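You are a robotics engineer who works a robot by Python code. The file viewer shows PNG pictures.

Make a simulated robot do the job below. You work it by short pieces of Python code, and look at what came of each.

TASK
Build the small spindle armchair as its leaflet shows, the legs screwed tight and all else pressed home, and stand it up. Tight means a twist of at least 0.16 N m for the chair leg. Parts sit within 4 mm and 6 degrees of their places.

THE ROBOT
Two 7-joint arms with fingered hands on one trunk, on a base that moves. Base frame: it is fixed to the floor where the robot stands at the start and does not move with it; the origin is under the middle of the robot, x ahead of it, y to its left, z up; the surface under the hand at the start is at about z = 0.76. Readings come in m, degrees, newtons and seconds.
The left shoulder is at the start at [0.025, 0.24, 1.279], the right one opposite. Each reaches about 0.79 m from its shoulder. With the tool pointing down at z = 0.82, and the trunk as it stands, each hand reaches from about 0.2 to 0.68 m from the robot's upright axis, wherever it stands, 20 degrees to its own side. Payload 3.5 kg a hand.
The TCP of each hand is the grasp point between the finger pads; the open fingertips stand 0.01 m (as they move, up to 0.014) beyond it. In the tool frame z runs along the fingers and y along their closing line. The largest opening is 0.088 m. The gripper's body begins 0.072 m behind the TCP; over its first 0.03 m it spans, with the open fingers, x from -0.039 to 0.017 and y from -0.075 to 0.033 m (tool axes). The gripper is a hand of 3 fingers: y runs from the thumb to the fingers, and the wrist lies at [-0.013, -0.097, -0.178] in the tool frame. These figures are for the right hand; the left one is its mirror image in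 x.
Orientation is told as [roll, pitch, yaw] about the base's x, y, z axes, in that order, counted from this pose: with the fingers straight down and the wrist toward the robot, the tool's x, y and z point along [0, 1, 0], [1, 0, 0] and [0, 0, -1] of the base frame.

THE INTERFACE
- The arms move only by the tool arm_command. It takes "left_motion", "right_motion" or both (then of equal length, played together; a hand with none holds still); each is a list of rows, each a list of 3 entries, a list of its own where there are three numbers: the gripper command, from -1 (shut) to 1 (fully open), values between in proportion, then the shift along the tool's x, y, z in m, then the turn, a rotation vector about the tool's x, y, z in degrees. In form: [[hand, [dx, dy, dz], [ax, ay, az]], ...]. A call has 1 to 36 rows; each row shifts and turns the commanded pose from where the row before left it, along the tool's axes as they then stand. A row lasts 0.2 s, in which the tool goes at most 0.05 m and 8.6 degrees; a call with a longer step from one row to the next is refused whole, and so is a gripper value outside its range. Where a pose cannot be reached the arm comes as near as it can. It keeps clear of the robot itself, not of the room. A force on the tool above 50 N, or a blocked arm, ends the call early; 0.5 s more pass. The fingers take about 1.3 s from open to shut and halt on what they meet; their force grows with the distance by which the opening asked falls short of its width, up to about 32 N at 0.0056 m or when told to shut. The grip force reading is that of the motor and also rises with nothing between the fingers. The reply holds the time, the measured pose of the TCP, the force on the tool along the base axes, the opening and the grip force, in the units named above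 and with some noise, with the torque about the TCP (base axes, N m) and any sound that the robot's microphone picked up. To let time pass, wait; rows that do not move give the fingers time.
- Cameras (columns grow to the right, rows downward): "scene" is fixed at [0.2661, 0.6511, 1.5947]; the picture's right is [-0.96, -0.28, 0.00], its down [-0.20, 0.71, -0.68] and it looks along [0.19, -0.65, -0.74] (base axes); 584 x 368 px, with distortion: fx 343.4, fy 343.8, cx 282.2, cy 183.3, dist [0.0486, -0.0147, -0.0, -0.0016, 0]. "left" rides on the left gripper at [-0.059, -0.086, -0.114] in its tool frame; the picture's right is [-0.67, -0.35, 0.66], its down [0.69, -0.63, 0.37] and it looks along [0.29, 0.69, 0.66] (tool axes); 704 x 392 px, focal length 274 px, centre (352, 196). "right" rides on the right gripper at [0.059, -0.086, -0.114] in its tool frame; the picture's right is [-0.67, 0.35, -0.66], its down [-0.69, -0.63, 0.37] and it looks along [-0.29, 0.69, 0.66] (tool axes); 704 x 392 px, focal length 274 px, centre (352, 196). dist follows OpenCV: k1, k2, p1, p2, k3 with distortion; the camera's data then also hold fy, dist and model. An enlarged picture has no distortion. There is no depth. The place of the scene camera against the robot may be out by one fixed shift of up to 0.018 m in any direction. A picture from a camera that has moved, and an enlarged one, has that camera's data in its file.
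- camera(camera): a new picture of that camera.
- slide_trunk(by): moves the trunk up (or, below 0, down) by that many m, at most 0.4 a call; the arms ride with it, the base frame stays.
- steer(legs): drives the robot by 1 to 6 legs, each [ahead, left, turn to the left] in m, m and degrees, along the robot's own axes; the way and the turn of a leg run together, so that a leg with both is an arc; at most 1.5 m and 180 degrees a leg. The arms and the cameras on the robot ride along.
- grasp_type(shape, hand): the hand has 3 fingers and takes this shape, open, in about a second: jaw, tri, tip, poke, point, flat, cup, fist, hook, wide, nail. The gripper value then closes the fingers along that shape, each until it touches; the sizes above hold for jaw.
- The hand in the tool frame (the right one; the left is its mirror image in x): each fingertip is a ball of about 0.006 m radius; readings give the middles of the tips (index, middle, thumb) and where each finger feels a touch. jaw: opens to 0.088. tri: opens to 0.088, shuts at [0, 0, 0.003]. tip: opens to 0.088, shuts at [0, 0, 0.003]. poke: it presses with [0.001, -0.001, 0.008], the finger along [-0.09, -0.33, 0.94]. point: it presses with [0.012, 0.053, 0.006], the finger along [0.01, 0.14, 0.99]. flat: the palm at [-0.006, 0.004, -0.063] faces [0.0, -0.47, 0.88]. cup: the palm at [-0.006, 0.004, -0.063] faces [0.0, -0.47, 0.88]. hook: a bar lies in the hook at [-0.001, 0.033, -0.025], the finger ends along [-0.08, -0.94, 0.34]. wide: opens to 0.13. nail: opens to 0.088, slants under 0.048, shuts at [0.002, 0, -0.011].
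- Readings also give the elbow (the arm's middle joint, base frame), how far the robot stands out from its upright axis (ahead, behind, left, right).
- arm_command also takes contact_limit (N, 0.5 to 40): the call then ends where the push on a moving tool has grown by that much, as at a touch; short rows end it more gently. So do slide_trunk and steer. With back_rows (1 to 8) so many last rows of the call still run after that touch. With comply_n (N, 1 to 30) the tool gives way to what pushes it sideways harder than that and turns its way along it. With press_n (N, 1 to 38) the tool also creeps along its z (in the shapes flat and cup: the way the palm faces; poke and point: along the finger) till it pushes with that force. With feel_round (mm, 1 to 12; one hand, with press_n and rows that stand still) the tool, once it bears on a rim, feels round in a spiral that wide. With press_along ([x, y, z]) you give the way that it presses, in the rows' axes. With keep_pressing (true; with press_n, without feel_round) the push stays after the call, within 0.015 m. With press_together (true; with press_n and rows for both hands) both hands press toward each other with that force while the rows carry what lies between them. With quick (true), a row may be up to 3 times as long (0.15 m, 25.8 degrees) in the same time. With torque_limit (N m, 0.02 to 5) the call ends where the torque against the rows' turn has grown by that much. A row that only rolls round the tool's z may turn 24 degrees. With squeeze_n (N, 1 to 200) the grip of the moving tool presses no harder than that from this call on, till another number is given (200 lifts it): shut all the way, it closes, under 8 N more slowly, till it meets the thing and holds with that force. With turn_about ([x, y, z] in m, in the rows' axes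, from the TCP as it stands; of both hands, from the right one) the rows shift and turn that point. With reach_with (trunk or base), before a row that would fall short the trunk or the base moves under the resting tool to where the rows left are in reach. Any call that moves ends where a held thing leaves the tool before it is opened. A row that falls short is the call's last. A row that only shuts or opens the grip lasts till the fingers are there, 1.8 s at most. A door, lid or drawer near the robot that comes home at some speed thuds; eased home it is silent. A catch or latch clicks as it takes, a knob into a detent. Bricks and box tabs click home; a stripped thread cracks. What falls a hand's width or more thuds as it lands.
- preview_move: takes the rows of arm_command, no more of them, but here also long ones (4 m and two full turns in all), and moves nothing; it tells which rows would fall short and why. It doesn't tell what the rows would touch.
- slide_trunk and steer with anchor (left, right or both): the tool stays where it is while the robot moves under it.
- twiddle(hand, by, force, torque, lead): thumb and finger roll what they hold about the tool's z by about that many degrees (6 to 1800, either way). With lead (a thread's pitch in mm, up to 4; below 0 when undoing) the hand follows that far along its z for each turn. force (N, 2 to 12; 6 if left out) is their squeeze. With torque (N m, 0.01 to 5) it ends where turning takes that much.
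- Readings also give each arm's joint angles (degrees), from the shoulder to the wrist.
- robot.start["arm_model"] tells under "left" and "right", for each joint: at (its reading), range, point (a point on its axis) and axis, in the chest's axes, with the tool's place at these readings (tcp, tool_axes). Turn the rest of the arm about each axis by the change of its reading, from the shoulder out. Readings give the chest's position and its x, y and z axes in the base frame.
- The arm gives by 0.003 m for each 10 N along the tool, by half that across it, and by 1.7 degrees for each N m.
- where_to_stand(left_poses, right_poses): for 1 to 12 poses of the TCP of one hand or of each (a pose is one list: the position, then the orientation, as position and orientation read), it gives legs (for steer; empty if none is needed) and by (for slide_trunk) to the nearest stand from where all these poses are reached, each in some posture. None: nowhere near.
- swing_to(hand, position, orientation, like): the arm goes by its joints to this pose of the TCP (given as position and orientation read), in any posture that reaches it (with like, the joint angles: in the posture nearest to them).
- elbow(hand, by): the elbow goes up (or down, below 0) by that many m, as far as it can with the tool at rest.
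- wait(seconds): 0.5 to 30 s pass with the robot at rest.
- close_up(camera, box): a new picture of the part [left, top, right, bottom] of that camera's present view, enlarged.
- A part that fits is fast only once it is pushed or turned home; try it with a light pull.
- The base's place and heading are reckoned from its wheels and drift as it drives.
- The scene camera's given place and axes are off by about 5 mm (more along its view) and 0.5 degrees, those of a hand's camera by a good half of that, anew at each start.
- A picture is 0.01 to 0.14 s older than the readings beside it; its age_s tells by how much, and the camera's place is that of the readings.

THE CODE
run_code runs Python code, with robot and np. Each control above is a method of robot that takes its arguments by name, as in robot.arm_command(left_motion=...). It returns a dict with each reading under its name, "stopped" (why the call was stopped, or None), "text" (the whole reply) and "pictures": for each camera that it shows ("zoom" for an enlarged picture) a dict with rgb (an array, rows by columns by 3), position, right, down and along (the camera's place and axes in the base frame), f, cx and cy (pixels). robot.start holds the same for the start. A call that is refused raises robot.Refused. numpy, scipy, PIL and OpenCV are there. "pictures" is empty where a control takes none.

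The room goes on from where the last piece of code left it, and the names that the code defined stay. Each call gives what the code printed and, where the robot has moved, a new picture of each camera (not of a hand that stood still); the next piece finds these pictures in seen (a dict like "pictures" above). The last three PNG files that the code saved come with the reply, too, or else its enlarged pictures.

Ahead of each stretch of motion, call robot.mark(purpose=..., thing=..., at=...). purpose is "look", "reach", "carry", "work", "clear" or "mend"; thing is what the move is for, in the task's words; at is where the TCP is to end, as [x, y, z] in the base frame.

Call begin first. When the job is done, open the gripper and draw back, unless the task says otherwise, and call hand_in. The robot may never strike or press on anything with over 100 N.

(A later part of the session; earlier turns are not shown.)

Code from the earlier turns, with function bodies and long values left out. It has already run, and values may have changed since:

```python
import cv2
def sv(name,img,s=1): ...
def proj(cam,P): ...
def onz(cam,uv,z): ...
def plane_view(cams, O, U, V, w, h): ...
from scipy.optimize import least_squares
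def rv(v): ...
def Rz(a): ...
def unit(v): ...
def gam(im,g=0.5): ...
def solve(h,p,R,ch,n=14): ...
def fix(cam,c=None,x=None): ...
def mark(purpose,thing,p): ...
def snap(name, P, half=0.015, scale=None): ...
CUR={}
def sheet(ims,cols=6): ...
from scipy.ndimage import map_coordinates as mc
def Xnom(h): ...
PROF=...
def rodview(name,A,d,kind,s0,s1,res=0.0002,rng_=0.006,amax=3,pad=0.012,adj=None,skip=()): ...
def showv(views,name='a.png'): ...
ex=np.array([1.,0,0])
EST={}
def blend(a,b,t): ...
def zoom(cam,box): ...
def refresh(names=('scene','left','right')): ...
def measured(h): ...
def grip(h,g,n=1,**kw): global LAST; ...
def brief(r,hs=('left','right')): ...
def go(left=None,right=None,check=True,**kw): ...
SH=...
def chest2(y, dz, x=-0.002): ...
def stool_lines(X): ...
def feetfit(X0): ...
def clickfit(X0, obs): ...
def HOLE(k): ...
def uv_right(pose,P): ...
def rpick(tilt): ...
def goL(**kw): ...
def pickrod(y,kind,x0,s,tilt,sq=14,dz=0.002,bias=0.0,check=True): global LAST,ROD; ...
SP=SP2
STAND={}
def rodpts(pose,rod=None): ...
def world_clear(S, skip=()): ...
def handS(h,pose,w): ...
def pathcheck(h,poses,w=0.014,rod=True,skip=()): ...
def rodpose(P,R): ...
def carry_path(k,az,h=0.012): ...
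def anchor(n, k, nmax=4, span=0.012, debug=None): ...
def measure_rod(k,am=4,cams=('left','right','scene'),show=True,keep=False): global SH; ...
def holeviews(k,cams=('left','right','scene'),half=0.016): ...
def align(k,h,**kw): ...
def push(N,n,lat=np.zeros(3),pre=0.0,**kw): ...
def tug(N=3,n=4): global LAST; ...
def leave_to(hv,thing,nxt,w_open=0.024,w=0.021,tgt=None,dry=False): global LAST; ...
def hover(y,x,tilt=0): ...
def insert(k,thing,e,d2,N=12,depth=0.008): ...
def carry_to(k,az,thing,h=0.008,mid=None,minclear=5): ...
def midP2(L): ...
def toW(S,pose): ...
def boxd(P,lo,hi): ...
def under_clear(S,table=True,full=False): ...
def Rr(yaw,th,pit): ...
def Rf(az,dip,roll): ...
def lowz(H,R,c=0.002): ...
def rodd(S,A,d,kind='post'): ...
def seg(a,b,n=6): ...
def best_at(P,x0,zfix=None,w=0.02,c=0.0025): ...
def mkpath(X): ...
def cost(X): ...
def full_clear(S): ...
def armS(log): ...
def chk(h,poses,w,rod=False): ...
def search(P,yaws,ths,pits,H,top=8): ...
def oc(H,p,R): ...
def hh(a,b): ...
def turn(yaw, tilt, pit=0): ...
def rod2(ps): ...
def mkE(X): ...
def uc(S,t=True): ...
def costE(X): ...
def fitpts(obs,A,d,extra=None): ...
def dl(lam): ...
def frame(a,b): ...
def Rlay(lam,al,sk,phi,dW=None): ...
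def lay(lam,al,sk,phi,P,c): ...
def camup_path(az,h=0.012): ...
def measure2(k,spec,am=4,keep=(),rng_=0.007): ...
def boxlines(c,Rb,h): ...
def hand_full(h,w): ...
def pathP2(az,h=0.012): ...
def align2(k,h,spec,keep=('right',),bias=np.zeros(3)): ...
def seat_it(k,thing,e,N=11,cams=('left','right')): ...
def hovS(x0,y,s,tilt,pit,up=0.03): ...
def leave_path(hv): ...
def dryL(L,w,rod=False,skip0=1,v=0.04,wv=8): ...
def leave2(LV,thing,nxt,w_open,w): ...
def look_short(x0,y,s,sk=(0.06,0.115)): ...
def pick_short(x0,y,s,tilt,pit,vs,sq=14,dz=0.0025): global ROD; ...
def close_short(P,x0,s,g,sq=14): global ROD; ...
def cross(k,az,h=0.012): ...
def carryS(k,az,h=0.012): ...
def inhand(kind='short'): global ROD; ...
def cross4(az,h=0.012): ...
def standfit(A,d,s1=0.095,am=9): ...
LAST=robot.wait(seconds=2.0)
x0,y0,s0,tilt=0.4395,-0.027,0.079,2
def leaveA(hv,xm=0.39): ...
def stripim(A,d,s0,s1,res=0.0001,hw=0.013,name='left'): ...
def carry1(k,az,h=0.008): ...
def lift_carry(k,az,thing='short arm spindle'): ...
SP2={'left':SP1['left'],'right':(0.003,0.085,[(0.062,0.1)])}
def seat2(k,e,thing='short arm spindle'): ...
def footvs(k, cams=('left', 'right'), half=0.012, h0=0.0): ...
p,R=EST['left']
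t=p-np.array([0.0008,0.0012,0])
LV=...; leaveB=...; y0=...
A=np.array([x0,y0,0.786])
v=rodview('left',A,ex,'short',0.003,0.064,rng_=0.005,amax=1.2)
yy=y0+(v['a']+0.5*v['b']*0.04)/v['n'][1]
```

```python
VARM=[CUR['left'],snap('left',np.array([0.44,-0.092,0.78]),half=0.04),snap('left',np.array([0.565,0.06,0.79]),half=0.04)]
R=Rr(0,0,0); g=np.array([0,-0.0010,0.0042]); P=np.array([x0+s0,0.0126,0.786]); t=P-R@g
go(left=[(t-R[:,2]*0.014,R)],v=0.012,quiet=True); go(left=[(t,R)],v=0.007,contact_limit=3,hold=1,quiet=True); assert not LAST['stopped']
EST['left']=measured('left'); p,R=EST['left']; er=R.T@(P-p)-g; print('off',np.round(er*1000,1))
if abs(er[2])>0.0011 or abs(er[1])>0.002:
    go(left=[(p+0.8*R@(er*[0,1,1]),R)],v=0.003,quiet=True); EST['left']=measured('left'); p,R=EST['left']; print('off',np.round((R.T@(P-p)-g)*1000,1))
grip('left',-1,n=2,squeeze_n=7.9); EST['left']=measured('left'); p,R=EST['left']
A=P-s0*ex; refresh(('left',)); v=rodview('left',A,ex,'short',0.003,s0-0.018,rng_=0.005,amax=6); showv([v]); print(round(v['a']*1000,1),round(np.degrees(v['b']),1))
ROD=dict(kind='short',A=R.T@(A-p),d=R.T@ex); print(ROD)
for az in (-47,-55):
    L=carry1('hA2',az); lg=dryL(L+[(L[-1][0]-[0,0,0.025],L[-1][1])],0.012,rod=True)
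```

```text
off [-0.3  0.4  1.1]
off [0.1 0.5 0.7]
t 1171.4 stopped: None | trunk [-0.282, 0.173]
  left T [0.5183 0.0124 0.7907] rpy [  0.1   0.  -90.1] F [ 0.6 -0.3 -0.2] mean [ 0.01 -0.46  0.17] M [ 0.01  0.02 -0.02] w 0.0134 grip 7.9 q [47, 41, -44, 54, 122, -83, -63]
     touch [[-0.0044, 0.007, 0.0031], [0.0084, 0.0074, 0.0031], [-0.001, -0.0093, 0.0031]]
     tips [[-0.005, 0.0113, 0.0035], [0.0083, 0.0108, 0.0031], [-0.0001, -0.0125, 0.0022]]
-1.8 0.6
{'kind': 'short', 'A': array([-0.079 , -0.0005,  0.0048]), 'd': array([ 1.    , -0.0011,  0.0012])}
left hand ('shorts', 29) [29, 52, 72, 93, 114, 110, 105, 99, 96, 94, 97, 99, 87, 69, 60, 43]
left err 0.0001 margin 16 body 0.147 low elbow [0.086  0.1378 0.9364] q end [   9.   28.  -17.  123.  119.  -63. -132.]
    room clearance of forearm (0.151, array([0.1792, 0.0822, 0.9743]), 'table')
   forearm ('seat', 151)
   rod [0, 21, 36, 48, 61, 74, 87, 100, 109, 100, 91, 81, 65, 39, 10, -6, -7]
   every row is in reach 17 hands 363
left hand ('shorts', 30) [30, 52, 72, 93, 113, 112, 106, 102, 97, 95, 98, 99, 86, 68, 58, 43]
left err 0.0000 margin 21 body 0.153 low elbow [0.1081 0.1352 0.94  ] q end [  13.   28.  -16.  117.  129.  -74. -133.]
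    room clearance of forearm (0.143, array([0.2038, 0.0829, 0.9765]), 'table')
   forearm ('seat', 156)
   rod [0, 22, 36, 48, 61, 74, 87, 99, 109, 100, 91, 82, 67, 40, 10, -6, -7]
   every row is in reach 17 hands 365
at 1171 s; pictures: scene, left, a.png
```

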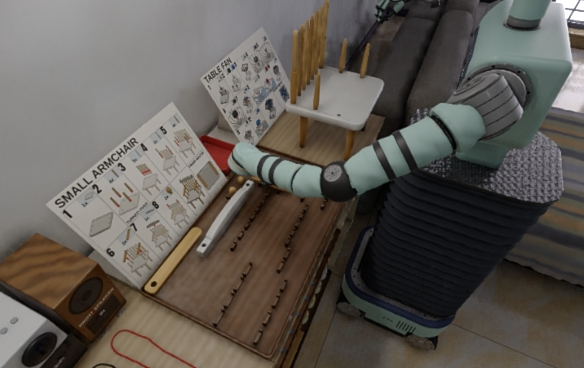

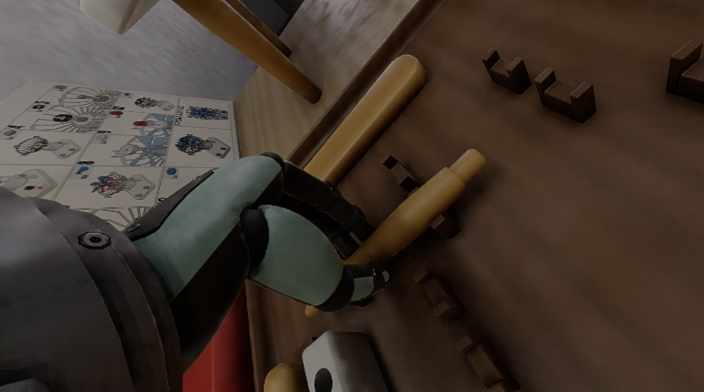

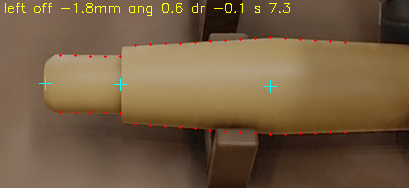

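```python
ROD['A']=np.array([-0.079,-0.0018,0.0032])
lift_carry('hA2',-43)
e,d2,ok=measure2('hA2',SP2,am=8,rng_=0.010,keep=('left',)); holeviews('hA2',('left','right'),half=0.03)
```

```text
t 1172.6 stopped: None | trunk [-0.282, 0.173]
  left T [0.5188 0.0128 0.8242] rpy [  0.1   0.  -90. ] F [ 0.9 -0.3  0.3] M [-0.02 -0.02  0.  ] w 0.0132 grip 8.1 q [48, 45, -43, 62, 124, -85, -57]
     touch [[-0.0053, 0.0068, 0.0051], [0.0092, 0.006, 0.003], [-0.0013, -0.0088, 0.0028]]
-2.7 1.0
t 1175.9 stopped: None | trunk [-0.282, 0.173]
  left T [ 0.3666 -0.1804  1.0573] rpy [  89.7    0.  -132.6] F [-0.3 -0.4 -0.6] M [-0.    0.01  0.01] w 0.0139 grip 8.1 q [9, 33, -15, 131, 113, -56, -124]
     touch [[-0.0046, 0.007, 0.0041], [0.0085, 0.0075, 0.0044], [-0.0001, -0.0097, 0.0033]]
 right:[-0.9  0.3 -0. ]['A2']
   tilt [-0.8 -0.4] end - hole mm [-4.  18.5 22.7] in hand [-0.079  -0.002   0.0034] [ 0.9998  0.0156 -0.0099] [('l', 6.5, 0.0), ('r', 0.7, -8.4)]
at 1176 s; pictures: scene, left, a.png, b.png
```

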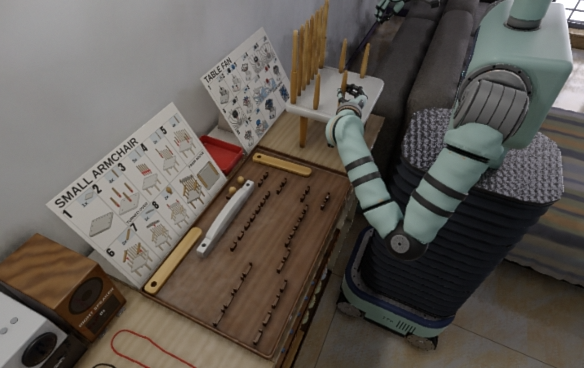

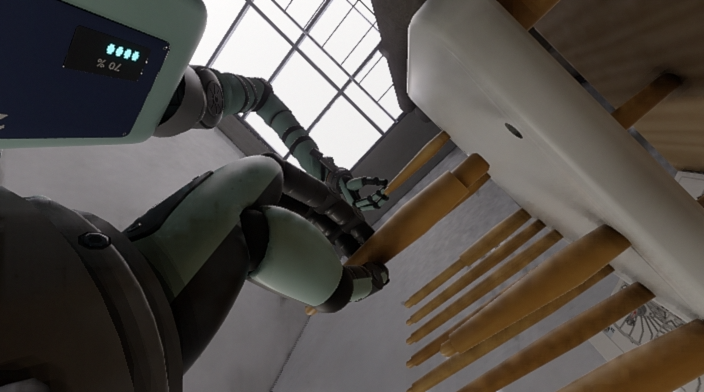

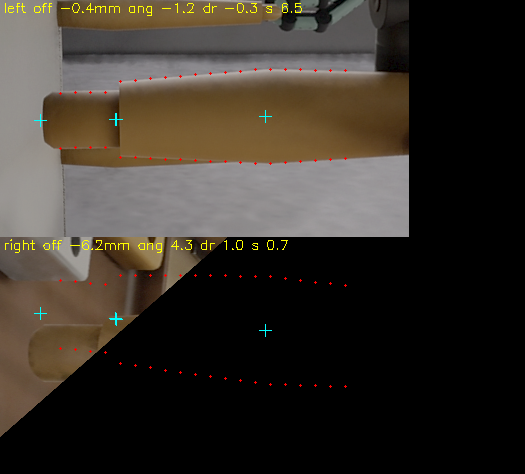

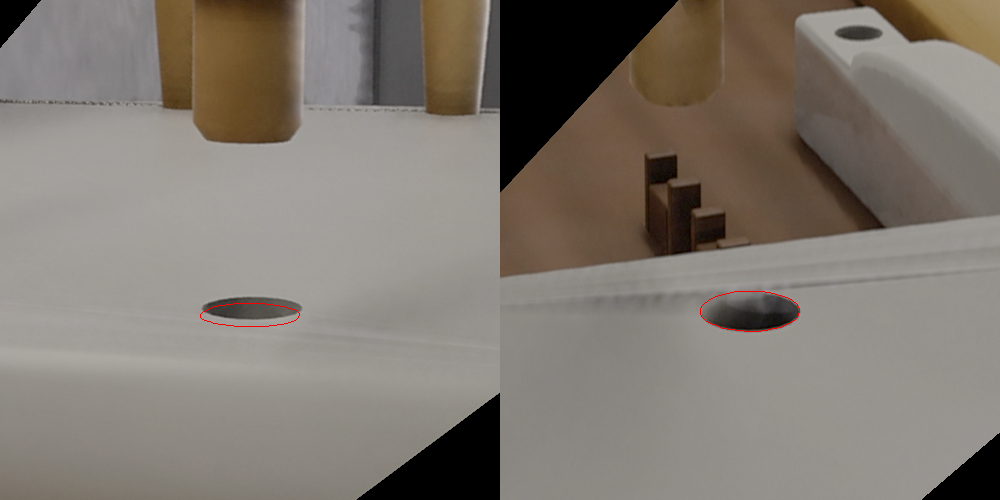

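```python
SH['left']=np.array([0.0008,0,0.0014])
t=rodpose(HOLE('hA2')-SH['left']+[0,0,0.004],EST['left'][1]); go(left=[t],v=0.007,w=2,hold=1,quiet=True); EST['left']=measured('left'); brief(LAST,['left'])
SP3={'left':(0.003,0.062,[]),'right':(0.003,0.03,[])}
e,d2,ok=measure2('hA2',SP3,am=3,keep=('left',)); ee=footvs('hA2')
```

```text
t 1177.3 stopped: None | trunk [-0.282, 0.173]
  left T [ 0.3711 -0.1997  1.0387] rpy [  89.6   -0.6 -132.5] F [ 0.6 -1.  -0.8] M [ 0.02 -0.01  0.02] w 0.014 grip 7.5 q [10, 30, -18, 128, 110, -55, -126]
     touch [[-0.0041, 0.0071, 0.004], [0.0081, 0.0074, 0.0046], [0.0004, -0.0096, 0.0025]]
 right:[-0.9  0.3 -0. ][]
   tilt [-2.5 -6.8] end - hole mm [2.3 4.8 2.8] in hand [-0.0787 -0.0068  0.0021] [0.9912 0.1258 0.0415] [('l', 5.6, 0.2), ('r', 4.3, 0.3)]
left hole 147 392 y 426 tenon 149 382 off mm -0.17 ratio 0.951
right hole 134 369 y 414 tenon 146 378 off mm 0.53 ratio 0.987
e mm [ 0.3 -0.7]
at 1177 s; pictures: scene, left, a.png, b.png
```

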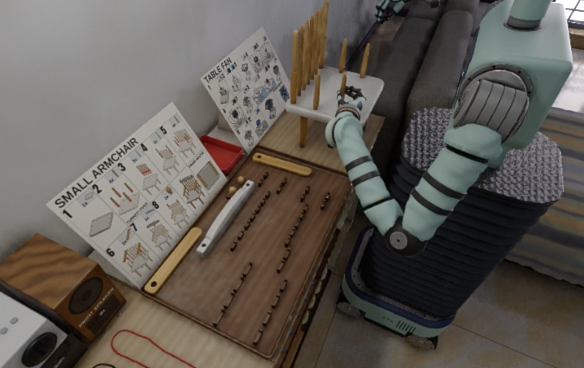

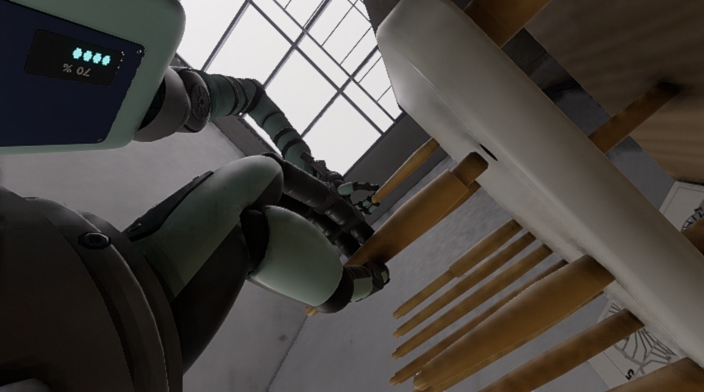

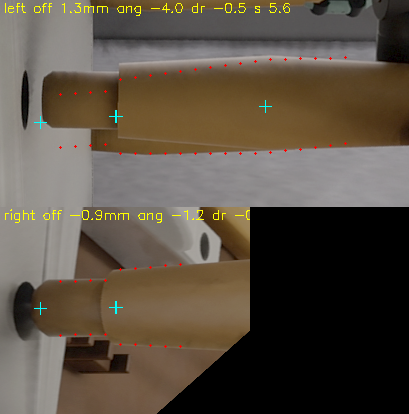

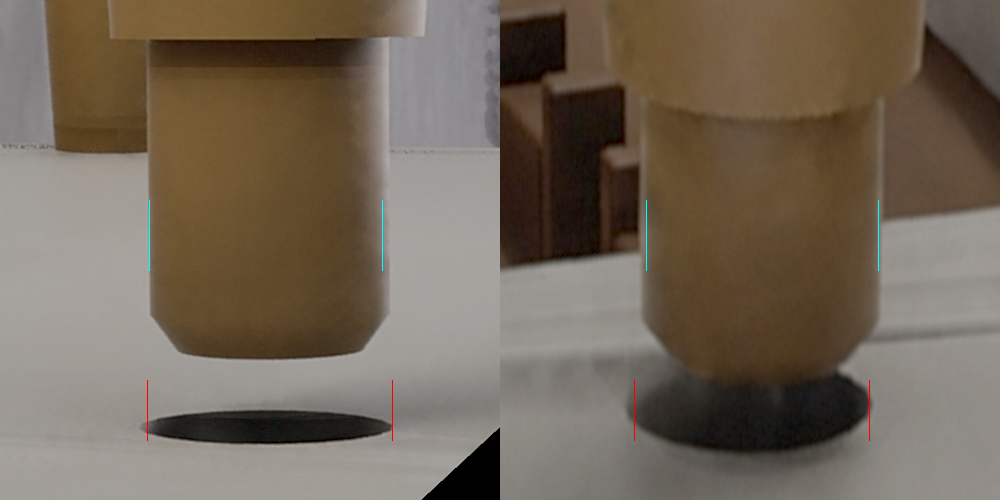

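```python
p,R=EST['left']; t=p+np.array([0,0.0008,0]); mark('work','short arm spindle',t-[0,0,0.019])
go(left=[(t-[0,0,0.001],R),(t-[0,0,0.010],R)],v=0.0018,contact_limit=2,quiet=True); EST['left']=measured('left'); brief(LAST,['left'])
if not LAST['stopped']: push(11,7,squeeze_n=14)
refresh(); holeviews('hA2',('left','right'))
if 'snap' in str(LAST.get('heard')): STAND['hA2']='short'
```

```text
t 1178.8 stopped: stopped in row 5 (left hand): the force on the tool changed by as much as was asked; the commanded pose now lies on the row's line, as far along as the tool got | trunk [-0.281, 0.173]
  left T [ 0.3715 -0.1982  1.0342] rpy [  89.6   -0.6 -132.6] F [-0.6 -0.2  1.8] M [0.   0.04 0.02] w 0.0129 grip 8.3 q [9, 30, -18, 128, 111, -56, -127]
     touch [[-0.0048, 0.0068, 0.0037], [0.0079, 0.0063, 0.0036], [0.0009, -0.0098, 0.0031]]
  + stopped in row 5 (left hand) the force on the tool changed by as much as was asked; the commanded pose now lies on the row's line, as far along as the tool got
   off target left [0.5 0.1 6. ] mm [ 0. -0.  0.] elbow [0.0866 0.1439 0.9397]
t 1178.8 stopped: stopped in row 5 (left hand): the force on the tool changed by as much as was asked; the commanded pose now lies on the row's line, as far along as the tool got | trunk [-0.281, 0.173]
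  left T [ 0.3715 -0.1982  1.0342] rpy [  89.6   -0.6 -132.6] F [-0.6 -0.2  1.8] M [0.   0.04 0.02] w 0.0129 grip 8.3 q [9, 30, -18, 128, 111, -56, -127]
     touch [[-0.0048, 0.0068, 0.0037], [0.0079, 0.0063, 0.0036], [0.0009, -0.0098, 0.0031]]
  + stopped in row 5 (left hand) the force on the tool changed by as much as was asked; the commanded pose now lies on the row's line, as far along as the tool got
at 1179 s; pictures: scene, left, b.png
```

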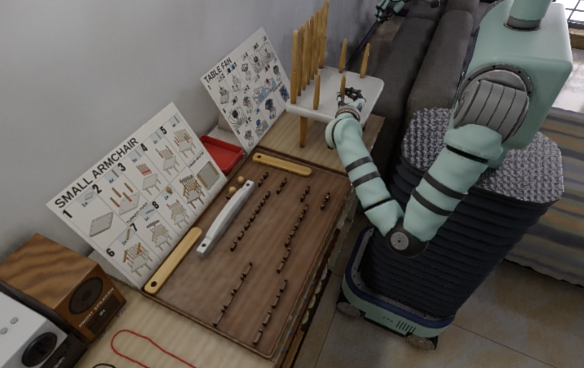

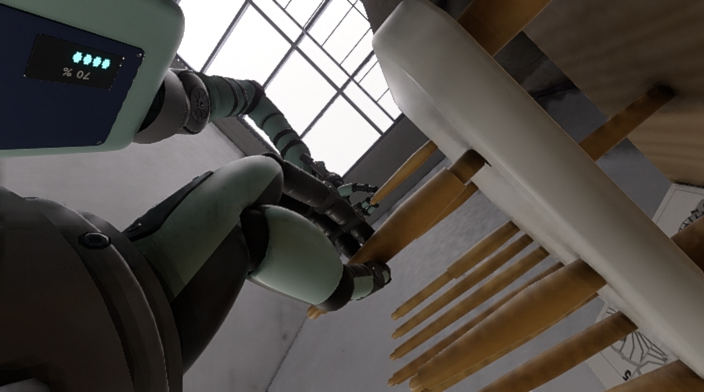

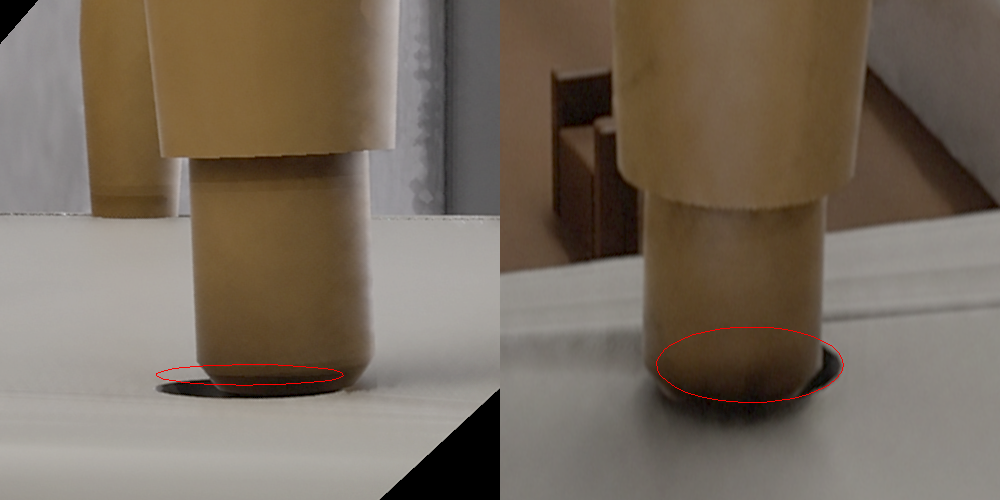

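```python
p,R=EST['left']; lat=np.array([0.0015,0.0016,0]); mark('work','short arm spindle',p+lat-[0,0,0.015])
go(left=[(p+[0,0,0.0015],R),(p+lat+[0,0,0.0015],R)],v=0.0015,quiet=True)
go(left=[(p+lat-[0,0,0.006],R)],v=0.0015,contact_limit=2,quiet=True); EST['left']=measured('left'); brief(LAST,['left'])
if not LAST['stopped']: push(11,7,squeeze_n=14)
refresh(); holeviews('hA2',('left','right'))
if 'snap' in str(LAST.get('heard')): STAND['hA2']='short'
```

```text
t 1181.5 stopped: None | trunk [-0.281, 0.173]
  left T [ 0.3709 -0.1958  1.0276] rpy [  89.6   -0.6 -132.5] F [-0.7 -0.4  0. ] M [0.02 0.02 0.02] w 0.0129 grip 7.8 q [8, 30, -18, 127, 112, -56, -129]
     touch [[-0.0054, 0.0075, 0.0037], [0.0083, 0.0057, 0.0044], [-0.0014, -0.0086, 0.0028]]
t 1183.6 stopped: None | trunk [-0.281, 0.173]
  left T [ 0.3705 -0.1957  1.0183] rpy [  89.9   -0.6 -132.7] F [-0.6 -1.1  7.9] mean [-1.09 -0.41  4.94] M [-0.05  0.02 -0.02] w 0.0094 grip 14.0 q [7, 29, -19, 125, 113, -57, -132]
     touch [[-0.0059, 0.0065, 0.0037], [0.0094, 0.0071, 0.0042], [0.0016, -0.0079, 0.003]]
  + heard snap
     went mm [-1.3  0.4 -9.3] tips [[-0.006, 0.0098, 0.0041], [0.0091, 0.0106, 0.0042], [0.0009, -0.0118, 0.0022]] ['heard: snap']
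at 1184 s; pictures: scene, left, b.png
```

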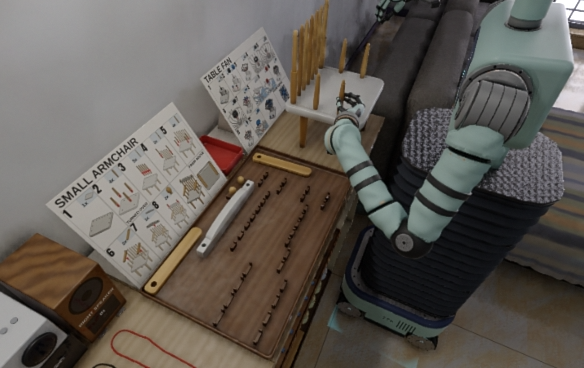

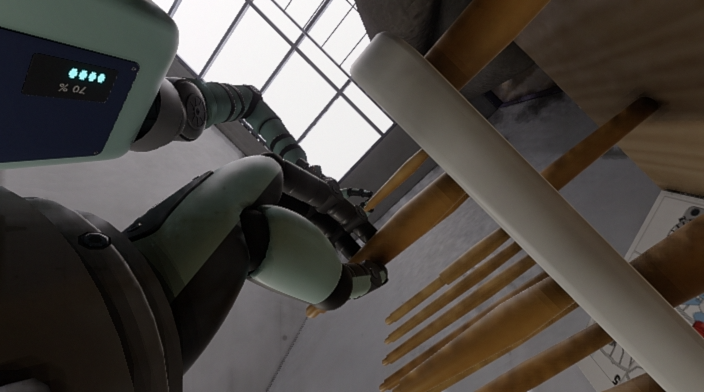

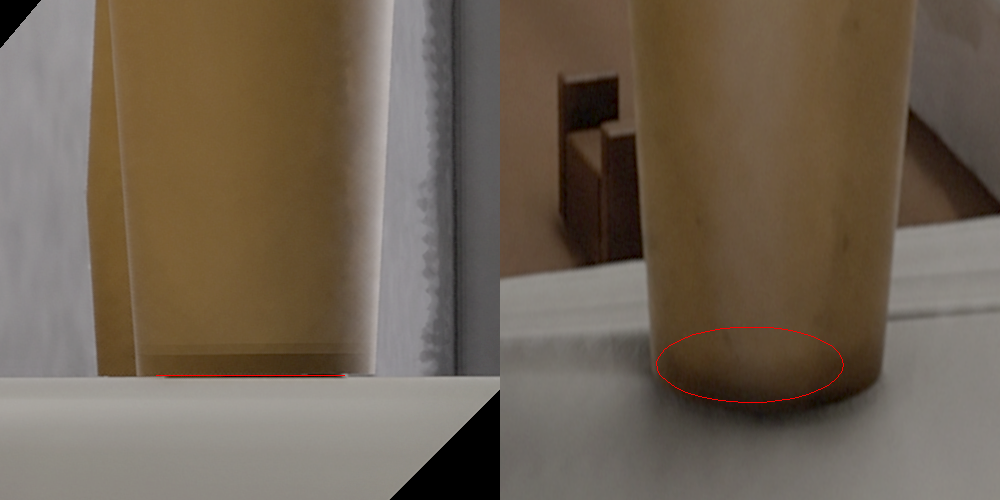

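```python
print(PROF['post'],PROF['spindle'])
z1=zoom('scene',[105,205,215,275]); z2=zoom('scene',[150,160,250,225]); z3=zoom('scene',[135,220,235,300])
sv('a.png',np.vstack([gam(z1['rgb'],0.8),gam(z2['rgb'],0.8)]),2)
sv('b.png',np.vstack([gam(VARM[1]['rgb'],0.6),gam(VARM[2]['rgb'],0.6)]),1.5)
sv('c.png',gam(z3['rgb'],0.7),2)
```

```text
[[0.     0.007 ]
 [0.015  0.007 ]
 [0.0151 0.0095]
 [0.055  0.011 ]
 [0.127  0.0103]
 [0.1271 0.0075]
 [0.232  0.0075]
 [0.2321 0.006 ]
 [0.246  0.006 ]] [[0.     0.005 ]
 [0.015  0.005 ]
 [0.0151 0.0064]
 [0.075  0.008 ]
 [0.231  0.0058]
 [0.2311 0.0045]
 [0.2425 0.0045]]
at 1184 s; pictures: a.png, b.png, c.png
```

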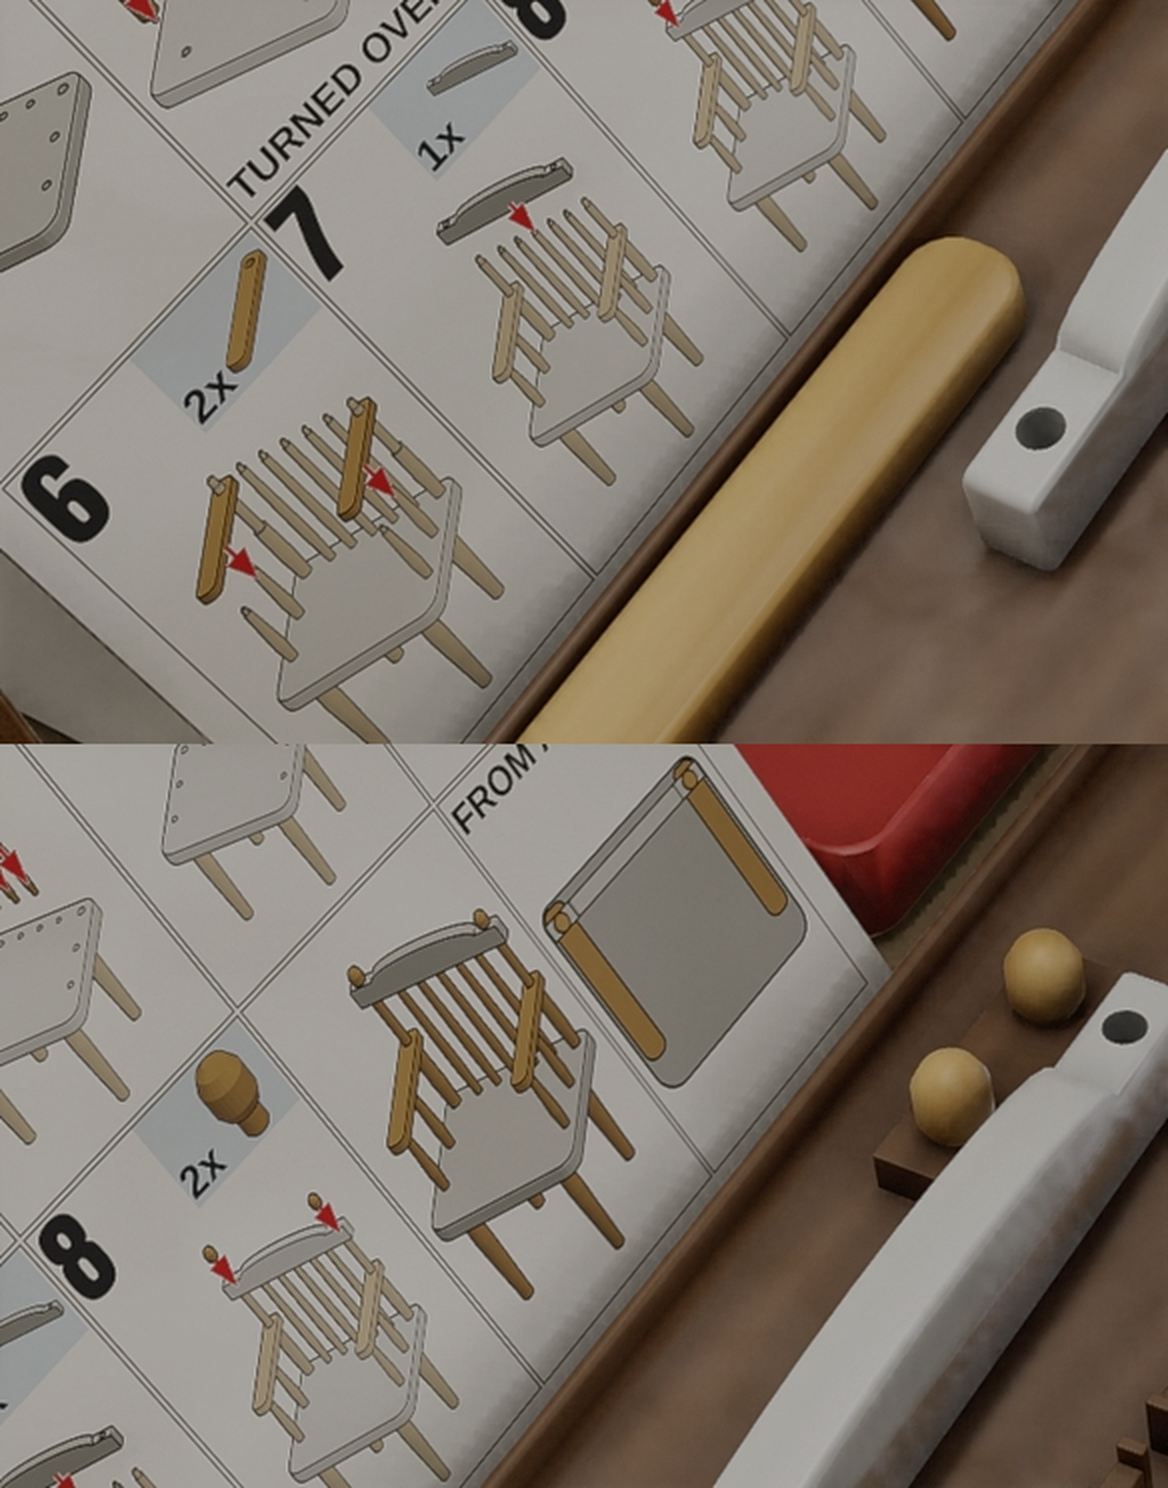

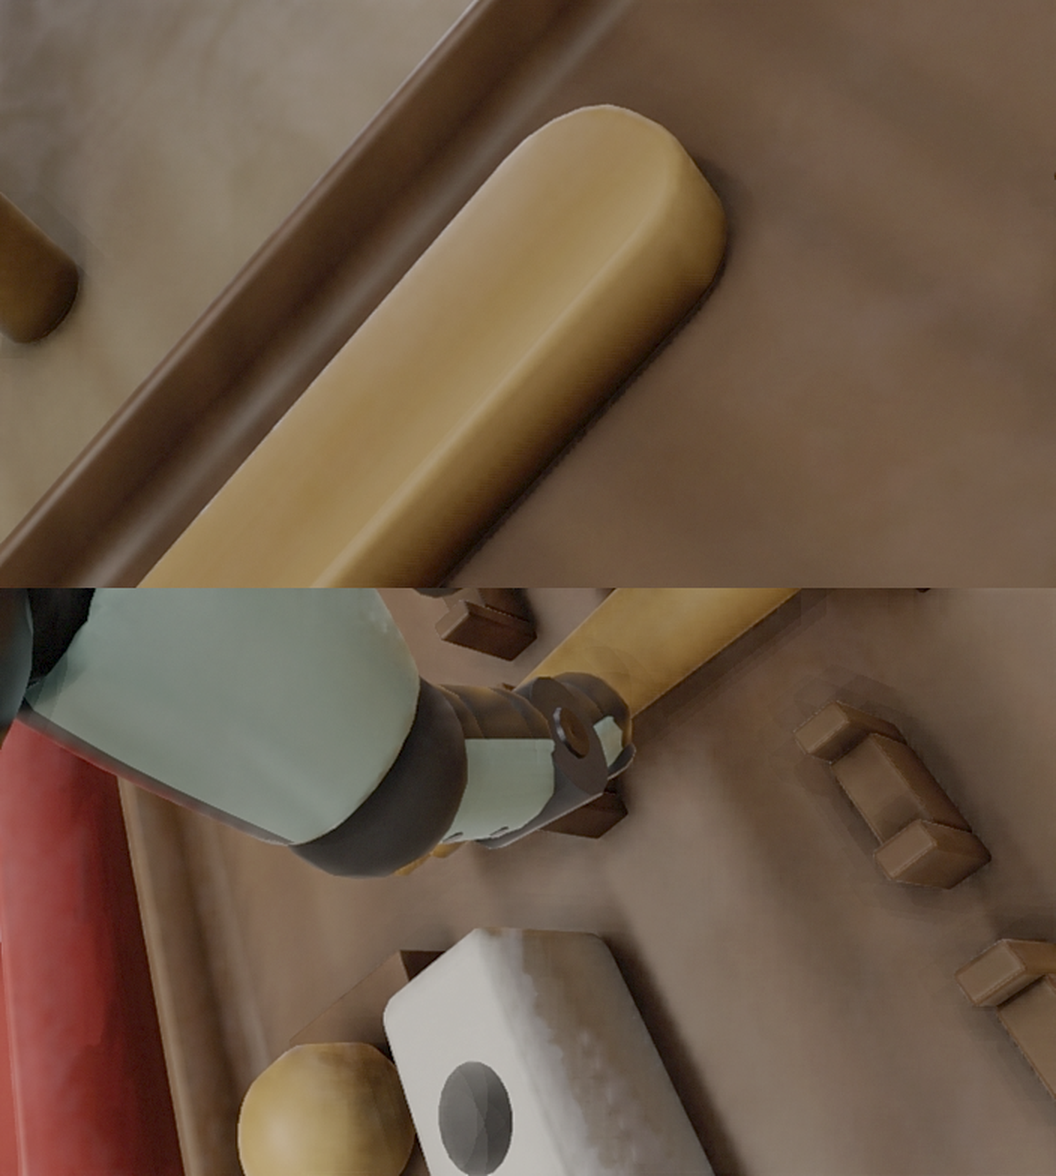

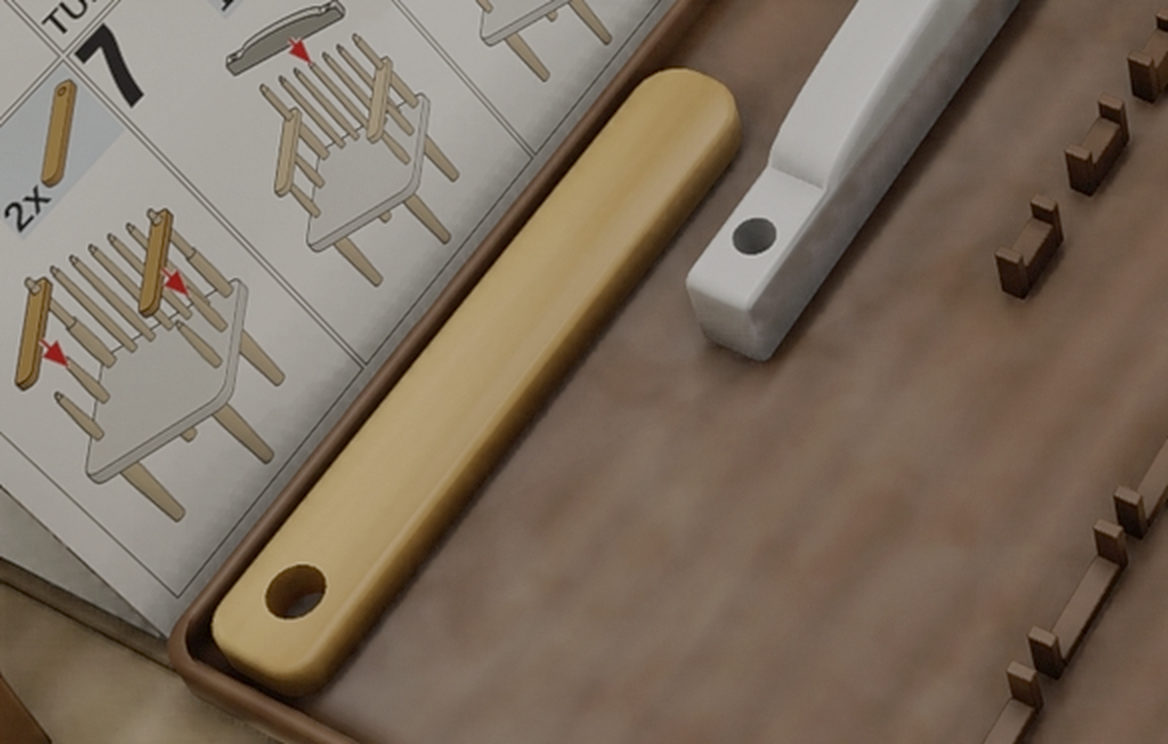

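```python
from scipy.spatial import ConvexHull
def rbox(x0,x1,W,H,rc,re,n=7):
    V=[]
    for cx,cy,a0 in ((x1-rc,W/2-rc,0),(x0+rc,W/2-rc,90),(x0+rc,-W/2+rc,180),(x1-rc,-W/2+rc,270)):
        for a in np.radians(a0+np.linspace(0,90,n)):
            for b in np.radians(np.linspace(0,90,4)):
                r=rc-re+re*np.cos(b); dz=re*(1-np.sin(b))
                V+=[[cx+r*np.cos(a),cy+r*np.sin(a),dz],[cx+r*np.cos(a),cy+r*np.sin(a),H-dz]]
    return np.array(V)
def tiles(name,pts,half=0.025):
    # enlarged pictures that cover these points
    ts=[]
    for P in pts:
        if any(inside(c,P,0.22) for c in ts): continue
        z=snap(name,P,half=half)
        if z is not None: ts.append(fix(z))
    return dict(name=name,tiles=ts,C=ts[0]['position'],sh=np.zeros(3)) if ts else None
def inside(c,P,m=0.02):
    q=proj(c,P)[0]; h,w=c['rgb'].shape[:2]; return (np.asarray(P)-c['position'])@c['along']>0 and m*h<q[0]<w-m*h and m*h<q[1]<h*(1-m)
def colours(view,P):
    sh=P.shape[:-1]; P=P.reshape(-1,3); mid=P.mean(0); best=None
    for c in view['tiles']:
        q=proj(c,P); h,w=c['rgb'].shape[:2]; m=min(q[:,0].min(),w-q[:,0].max(),q[:,1].min(),h-q[:,1].max())
        if (mid-c['position'])@c['along']>0 and m>1 and (best is None or c['f']>best[0]['f']*1.05): best=(c,q)
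    if best is None: return None
    c,q=best
    if 'f32' not in c: c['f32']=[cv2.GaussianBlur(c['rgb'][...,k].astype(np.float32),(0,0),1.0) for k in range(3)]
    return np.stack([mc(g,[q[:,1]-0.5,q[:,0]-0.5],order=1) for g in c['f32']],-1).reshape(*sh,3)
def contour(V,C,step=0.003):
    # V in the body's frame, C the camera in that frame -> (i,j,t) samples of the outline
    v=unit(V.mean(0)-C); a=unit(np.cross(v,[0.1,0.2,0.97])); b=np.cross(v,a); D=V-C; q=np.c_[D@a,D@b]/(D@v)[:,None]
    h=ConvexHull(q).vertices; out=[]; acc=0
    for i,j in zip(h,np.roll(h,-1)):
        u=unit(V[i]-C); e=V[j]-V[i]; L=np.linalg.norm(e-(e@u)*u); s=step/2-acc if acc<step/2 else step*1.5-acc
        while s<L: out.append((i,j,s/L)); s+=step
        acc=(acc+L)%step
    return out
def edges(view,V,pose,rng_,circles=(),mask=None,step=0.003,feat=None):
    p,R=pose; C=view['C']; p=p-view['sh']; Cb=R.T@(C-p); obs=[]; cen=p+R@V.mean(0); ts=np.arange(-rng_,rng_+1e-9,0.00015)
    items=[(('h',i,j,t),V[i]+(V[j]-V[i])*t,V[j]-V[i],None) for i,j,t in contour(V,Cb,step)]
    for ci,(c0,r,up) in enumerate(circles):
        if (Cb[2]-c0[2])*up>0.012:
            for a in np.radians(np.arange(0,360,20)): items.append((('c',ci,a,0),c0+r*np.array([np.cos(a),np.sin(a),0]),np.array([-np.sin(a),np.cos(a),0]),c0))
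    for key,Pb,Tb,c0 in items:
        P=p+R@Pb; T=unit(R@Tb); u=unit(P-C); n=unit(np.cross(T,u))
        if c0 is None: n=n*np.sign(n@(P-cen))
        else: n=n*np.sign(n@(p+R@c0-P))
        if mask is not None:
            S=mask; D=S[:,:3]-view['sh']-C; al=D@u; 
            if np.any((al<np.linalg.norm(P-C)+0.03)&(al>0.02)&(np.linalg.norm(D-al[:,None]*u,axis=1)<S[:,3]+0.003)): continue
        tt=ts if c0 is None else ts[np.abs(ts)<0.003]
        col=colours(view,P+tt[:,None,None]*n+np.linspace(-1,1,5)[None,:,None]*T*(0.001 if c0 is None else 0.0005))
        if col is None: continue
        col=col.mean(1); sg=max(1.5,0.6*np.linalg.norm(P-C)/view['tiles'][0]['f']/0.00015)
        lg=np.log(col+12); g=ndi.gaussian_filter1d(lg,sg,axis=0,order=1); sc=feat(g,c0 is not None)*np.exp(-0.5*(tt/(rng_*0.9))**2); k=sc.argmax()
        if 1<k<len(tt)-2 and sc[k]*sg>0.012: obs.append((view,key,P+tt[k]*n,n,min(sc[k]*sg/0.06,1)))
    return obs
from scipy import ndimage as ndi
def wood(g,hole): return -g.mean(1) if hole else np.maximum(-(g[:,0]+g[:,1]-2*g[:,2])*1.2,0)+0.7*np.abs(g.mean(1))
def fitshape(views,model,par,pose,free=(),prior=(0.005,0.005,0.005,3,3,3),rngs=(0.005,0.003,0.0015),mask=None,feat=wood,freesh={},save='a.png',quiet=False):
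    par=dict(par); views=[v for v in views if v]; pose0=pose; par0=dict(par); x=np.zeros(6+len(free)+3*len(freesh)); sh0={i:views[i]['sh'].copy() for i in freesh}
    def un(x):
        q=dict(par0); q.update({k:par0[k]+x[6+i] for i,k in enumerate(free)})
        for m,i in enumerate(freesh): views[i]['sh']=sh0[i]+x[6+len(free)+3*m:9+len(free)+3*m]
        return q,(pose0[0]+x[:3],rv(x[3:6])@pose0[1])
    pr=np.r_[prior,[0.004]*len(free),np.repeat([freesh[i] for i in freesh],3)]
    for rg in rngs:
        q,ps=un(x); V,cir=model(q); obs=sum([edges(v,V,ps,rg,cir,mask,feat=feat) for v in views],[])
        def pts(x):
            q,ps=un(x); V,cir=model(q)
            return np.array([ps[0]-v['sh']+ps[1]@(V[k[1]]+(V[k[2]]-V[k[1]])*k[3] if k[0]=='h' else cir[k[1]][0]+cir[k[1]][1]*np.array([np.cos(k[2]),np.sin(k[2]),0])) for v,k,E,n,w in obs])
        E=np.array([o[2] for o in obs]); N=np.array([o[3] for o in obs]); Wt=np.sqrt([o[4] for o in obs])
        s=least_squares(lambda x:np.r_[((pts(x)-E)*N).sum(1)*Wt/(rg*0.2),x/pr*2],x,loss='cauchy',x_scale=pr); x=s.x
    q,ps=un(x); r=((pts(x)-E)*N).sum(1); ims=[]
    for v in views:
        m=np.array([o[0] is v for o in obs])
        if not quiet: print('  ',v['name'],'n',m.sum(),'med mm',round(float(np.median(np.abs(r[m])))*1000,2) if m.any() else None,'sh',np.round(v['sh']*1000,1))
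        ims.append(bodyview(v,model(q),ps,E[m]))
    if save: sv(save,sheet(ims,1 if len(ims)<3 else 2))
    return q,ps
def bodyview(v,mod,ps,E=(),w=900,h=420):
    V,cir=mod; p,R=ps; p=p-v['sh']; C=v['C']; Wd=p+V@R.T; u=unit(np.mean([unit(a-C) for a in Wd],0)); a=unit(R[:,0]-(R[:,0]@u)*u); b=np.cross(u,a); D=Wd-C; q=np.c_[D@a,D@b]/(D@u)[:,None]
    f=min(w/(np.ptp(q[:,0])*1.15),h/(np.ptp(q[:,1])*1.5)); c=(q.max(0)+q.min(0))/2
    cc=dict(position=C,right=a,down=b,along=u,f=f,cx=w/2-c[0]*f,cy=h/2-c[1]*f)
    im=gam(plane_view(v['tiles'],C+u+(-cc['cx']*a-cc['cy']*b)/f,a/f,b/f,w,h),0.65).copy()
    qq=proj(cc,Wd); cv2.polylines(im,[np.round(qq[ConvexHull(qq).vertices]).astype(np.int32)],True,(255,0,0),1)
    for c0,r,up in cir:
        if ((R.T@(C-p))[2]-c0[2])*up>0: cv2.polylines(im,[np.round(proj(cc,[p+R@(c0+r*np.array([np.cos(t),np.sin(t),0])) for t in np.radians(np.arange(0,360,15))])).astype(np.int32)],True,(255,0,0),1)
    for e in E: cv2.circle(im,tuple(np.round(proj(cc,e)[0]).astype(int).tolist()),1,(0,255,255),-1)
    cv2.putText(im,v['name'],(4,14),0,0.5,(255,255,0),1); return im
def arm_model(q): return rbox(q['x0'],q['x1'],q['W'],q['H'],q['rc'],q['re']),[(np.array([0,0,q['H']]),q['r'],1),(np.zeros(3),q['r'],-1),(np.array([-0.0765,0,0]),0.0047,-1),(np.array([-0.1545,0,0]),0.0047,-1)]
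ARM=dict(x0=-0.193,x1=0.019,W=0.033,H=0.019,rc=0.012,re=0.003,r=0.0078)
def axis_pts(ps,x0=-0.19,x1=0.015,z=0.01): return [ps[0]+ps[1]@np.array([x,0,z]) for x in np.linspace(x0,x1,12)]
refresh()
a1=(np.array([0.604,-0.090,0.7665]),Rz(2.5)); v1=tiles('scene',axis_pts(a1),half=0.04)
v2=dict(name='left',tiles=[fix(VARM[0]),fix(VARM[1])],C=fix(VARM[0])['position'],sh=np.zeros(3))
q1,a1=fitshape([v1],arm_model,ARM,a1,free=('x0','x1','W','H','rc','re','r'),prior=(0.005,0.005,0.0005,0.05,0.05,3)); print({k:round(v,4) for k,v in q1.items()},a1[0],np.degrees(np.arctan2(a1[1][1,0],a1[1][0,0])))
a2=(np.array([0.615,0.44,0.7665]),Rz(90)); v3=tiles('scene',axis_pts(a2),half=0.04); print(onz(fix(z3),(296/2,591/2),0.785))
```

```text
scene n 171 med mm 0.01 sh [0. 0. 0.]
{'x0': np.float64(-0.1906), 'x1': np.float64(0.0223), 'W': np.float64(0.0349), 'H': np.float64(0.0164), 'rc': np.float64(0.0127), 're': np.float64(0.0021), 'r': np.float64(0.0075)} [ 0.6056 -0.0924  0.7665] 2.563074692961633
[0.6204 0.4383 0.785 ]
at 1184 s; pictures: a.png
```

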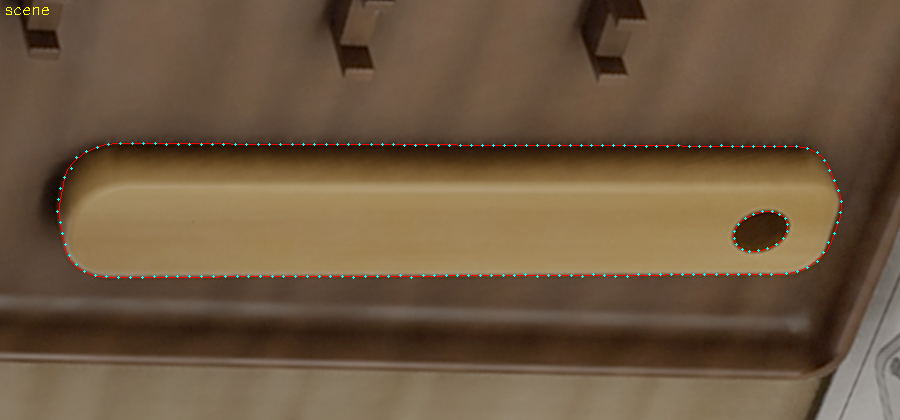

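```python
ARM.update(x0=-0.191,x1=0.0215,W=0.0345,H=0.018,rc=0.0127,re=0.0025,r=0.0078)
GB=np.array([-0.086,0,0.0105])
def armgrip(ps,pit,gz=0.003):
    R=ps[1]@Rr(0,0,pit); return (ps[0]+ps[1]@GB-R@np.array([0.002,-0.0005,gz]),R)
for pit in (0,-15,-25):
    for dz in (0,0.08,0.14):
        out=[]
        for k,zz in (('hP2',0.24),('hP2',0.11),('hP1',0.24)):
            t=armgrip((HOLE(k)+[0,0,zz],SP[1]),pit); o=solve('left',t[0],t[1],chest2(-0.2345,dz),n=10); o=[a for a in o if a[1][5]<0]
            out.append((np.round(o[0][1]).astype(int).tolist(),np.round(o[0][3],2).tolist()) if o else None)
        print(pit,dz,out)
print(SP[1])
```

```text
0 0 [([98, -10, -12, 51, 97, -118, 15], [0.31, -0.16, 1.23]), ([107, 11, -81, 63, 132, -59, -7], [0.34, -0.08, 1.28]), ([114, 57, -83, 94, 155, -72, -14], [0.29, 0.13, 1.36])]
0 0.08 [([84, -17, -8, 52, 83, -115, 6], [0.28, -0.16, 1.25]), ([70, -13, -28, 54, 81, -95, -6], [0.28, -0.13, 1.19]), ([68, 33, -31, 94, 126, -112, 13], [0.31, 0.09, 1.23])]
0 0.14 [([77, -15, -17, 49, 82, -103, -3], [0.27, -0.15, 1.29]), ([72, -8, -50, 43, 95, -73, -18], [0.28, -0.12, 1.26]), ([54, 18, -19, 91, 117, -127, 13], [0.28, 0.05, 1.22])]
-15 0 [([103, 7, -45, 68, 104, -92, 13], [0.34, -0.1, 1.26]), ([73, -10, -30, 76, 75, -105, 7], [0.3, -0.13, 1.11]), ([90, 52, -47, 105, 126, -88, 7], [0.32, 0.14, 1.27])]
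-15 0.08 [([81, -7, -31, 69, 84, -102, 7], [0.3, -0.12, 1.24]), ([67, -5, -43, 70, 73, -84, -2], [0.29, -0.1, 1.17]), ([112, 58, -98, 108, 131, -42, -22], [0.26, 0.14, 1.45])]
-15 0.14 [([79, 0, -48, 67, 87, -82, 1], [0.3, -0.09, 1.31]), ([64, -5, -52, 61, 73, -70, -10], [0.27, -0.1, 1.23]), ([48, 14, -15, 104, 103, -128, 7], [0.26, 0.03, 1.18])]
-25 0 [([87, -16, -15, 75, 74, -121, 12], [0.3, -0.17, 1.17]), ([96, 12, -68, 84, 83, -67, 17], [0.35, -0.06, 1.23]), ([72, 24, -14, 112, 118, -134, 27], [0.34, 0.05, 1.14])]
-25 0.08 [([83, 0, -43, 77, 80, -92, 9], [0.31, -0.1, 1.25]), ([69, 0, -53, 78, 66, -77, 3], [0.3, -0.08, 1.18]), ([54, 11, -10, 113, 106, -141, 17], [0.28, 0.01, 1.13])]
-25 0.14 [([71, -4, -43, 75, 71, -87, 2], [0.29, -0.1, 1.27]), ([66, 0, -62, 70, 63, -63, -2], [0.28, -0.08, 1.24]), ([46, 20, -21, 112, 92, -114, 0], [0.25, 0.06, 1.18])]
[[ 1.     -0.0029 -0.0005]
 [ 0.0029  1.     -0.    ]
 [ 0.0005  0.      1.    ]]
at 1184 s; pictures: none, as the robot has not moved
```

```python
tC,Rc=Xnom('left'); camT=dict(position=tC,right=Rc[:,0],down=Rc[:,1],along=Rc[:,2],f=274,cx=352,cy=196)
im=gam(VARM[0]['rgb'],0.7).copy(); V,cir=arm_model(ARM)
for pit,col in ((0,(255,0,0)),(-15,(0,255,0)),(-25,(0,255,255))):
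    t=armgrip((np.zeros(3),np.eye(3)),pit); W_=(V-t[0])@t[1]; q=proj(camT,W_); cv2.polylines(im,[q[ConvexHull(q).vertices].astype(np.int32)],True,col,1)
    q=proj(camT,(np.array([[0,0,0.018]])-t[0])@t[1])[0]; cv2.circle(im,(int(q[0]),int(q[1])),5,col,1)
sv('a.png',im,1.6)
a1=(np.array([0.6056,-0.0905,0.766]),Rz(2.56)); tg=armgrip(a1,-15); hv=(tg[0]+[0,0,0.035],tg[1]); print(tg[0])
LV=leaveB(hv); LV[1][0][:]=[0.40,-0.07,1.02]; LV[2][0][:]=[0.48,-0.05,0.93]; LV[3][0][1]+=0.012
lg=dryL(LV+[tg],0.046,skip0=2)
```

```text
[ 0.517  -0.095   0.7789]
left hand ('tray', -8) [41, 65, 83, 86, 83, 81, 80, 75, 63, 52, 29, 2, -8]
left err 0.0000 margin 14 body 0.159 low elbow [0.0561 0.2025 0.9717] q end [ 41.  35. -45.  74.  94. -59. -54.]
    room clearance of forearm (0.109, array([0.4788, 0.0003, 0.9539]), 'table')
   forearm ('shorts', 114)
   every row is in reach 15 hands 371
at 1184 s; pictures: scene, a.png
```

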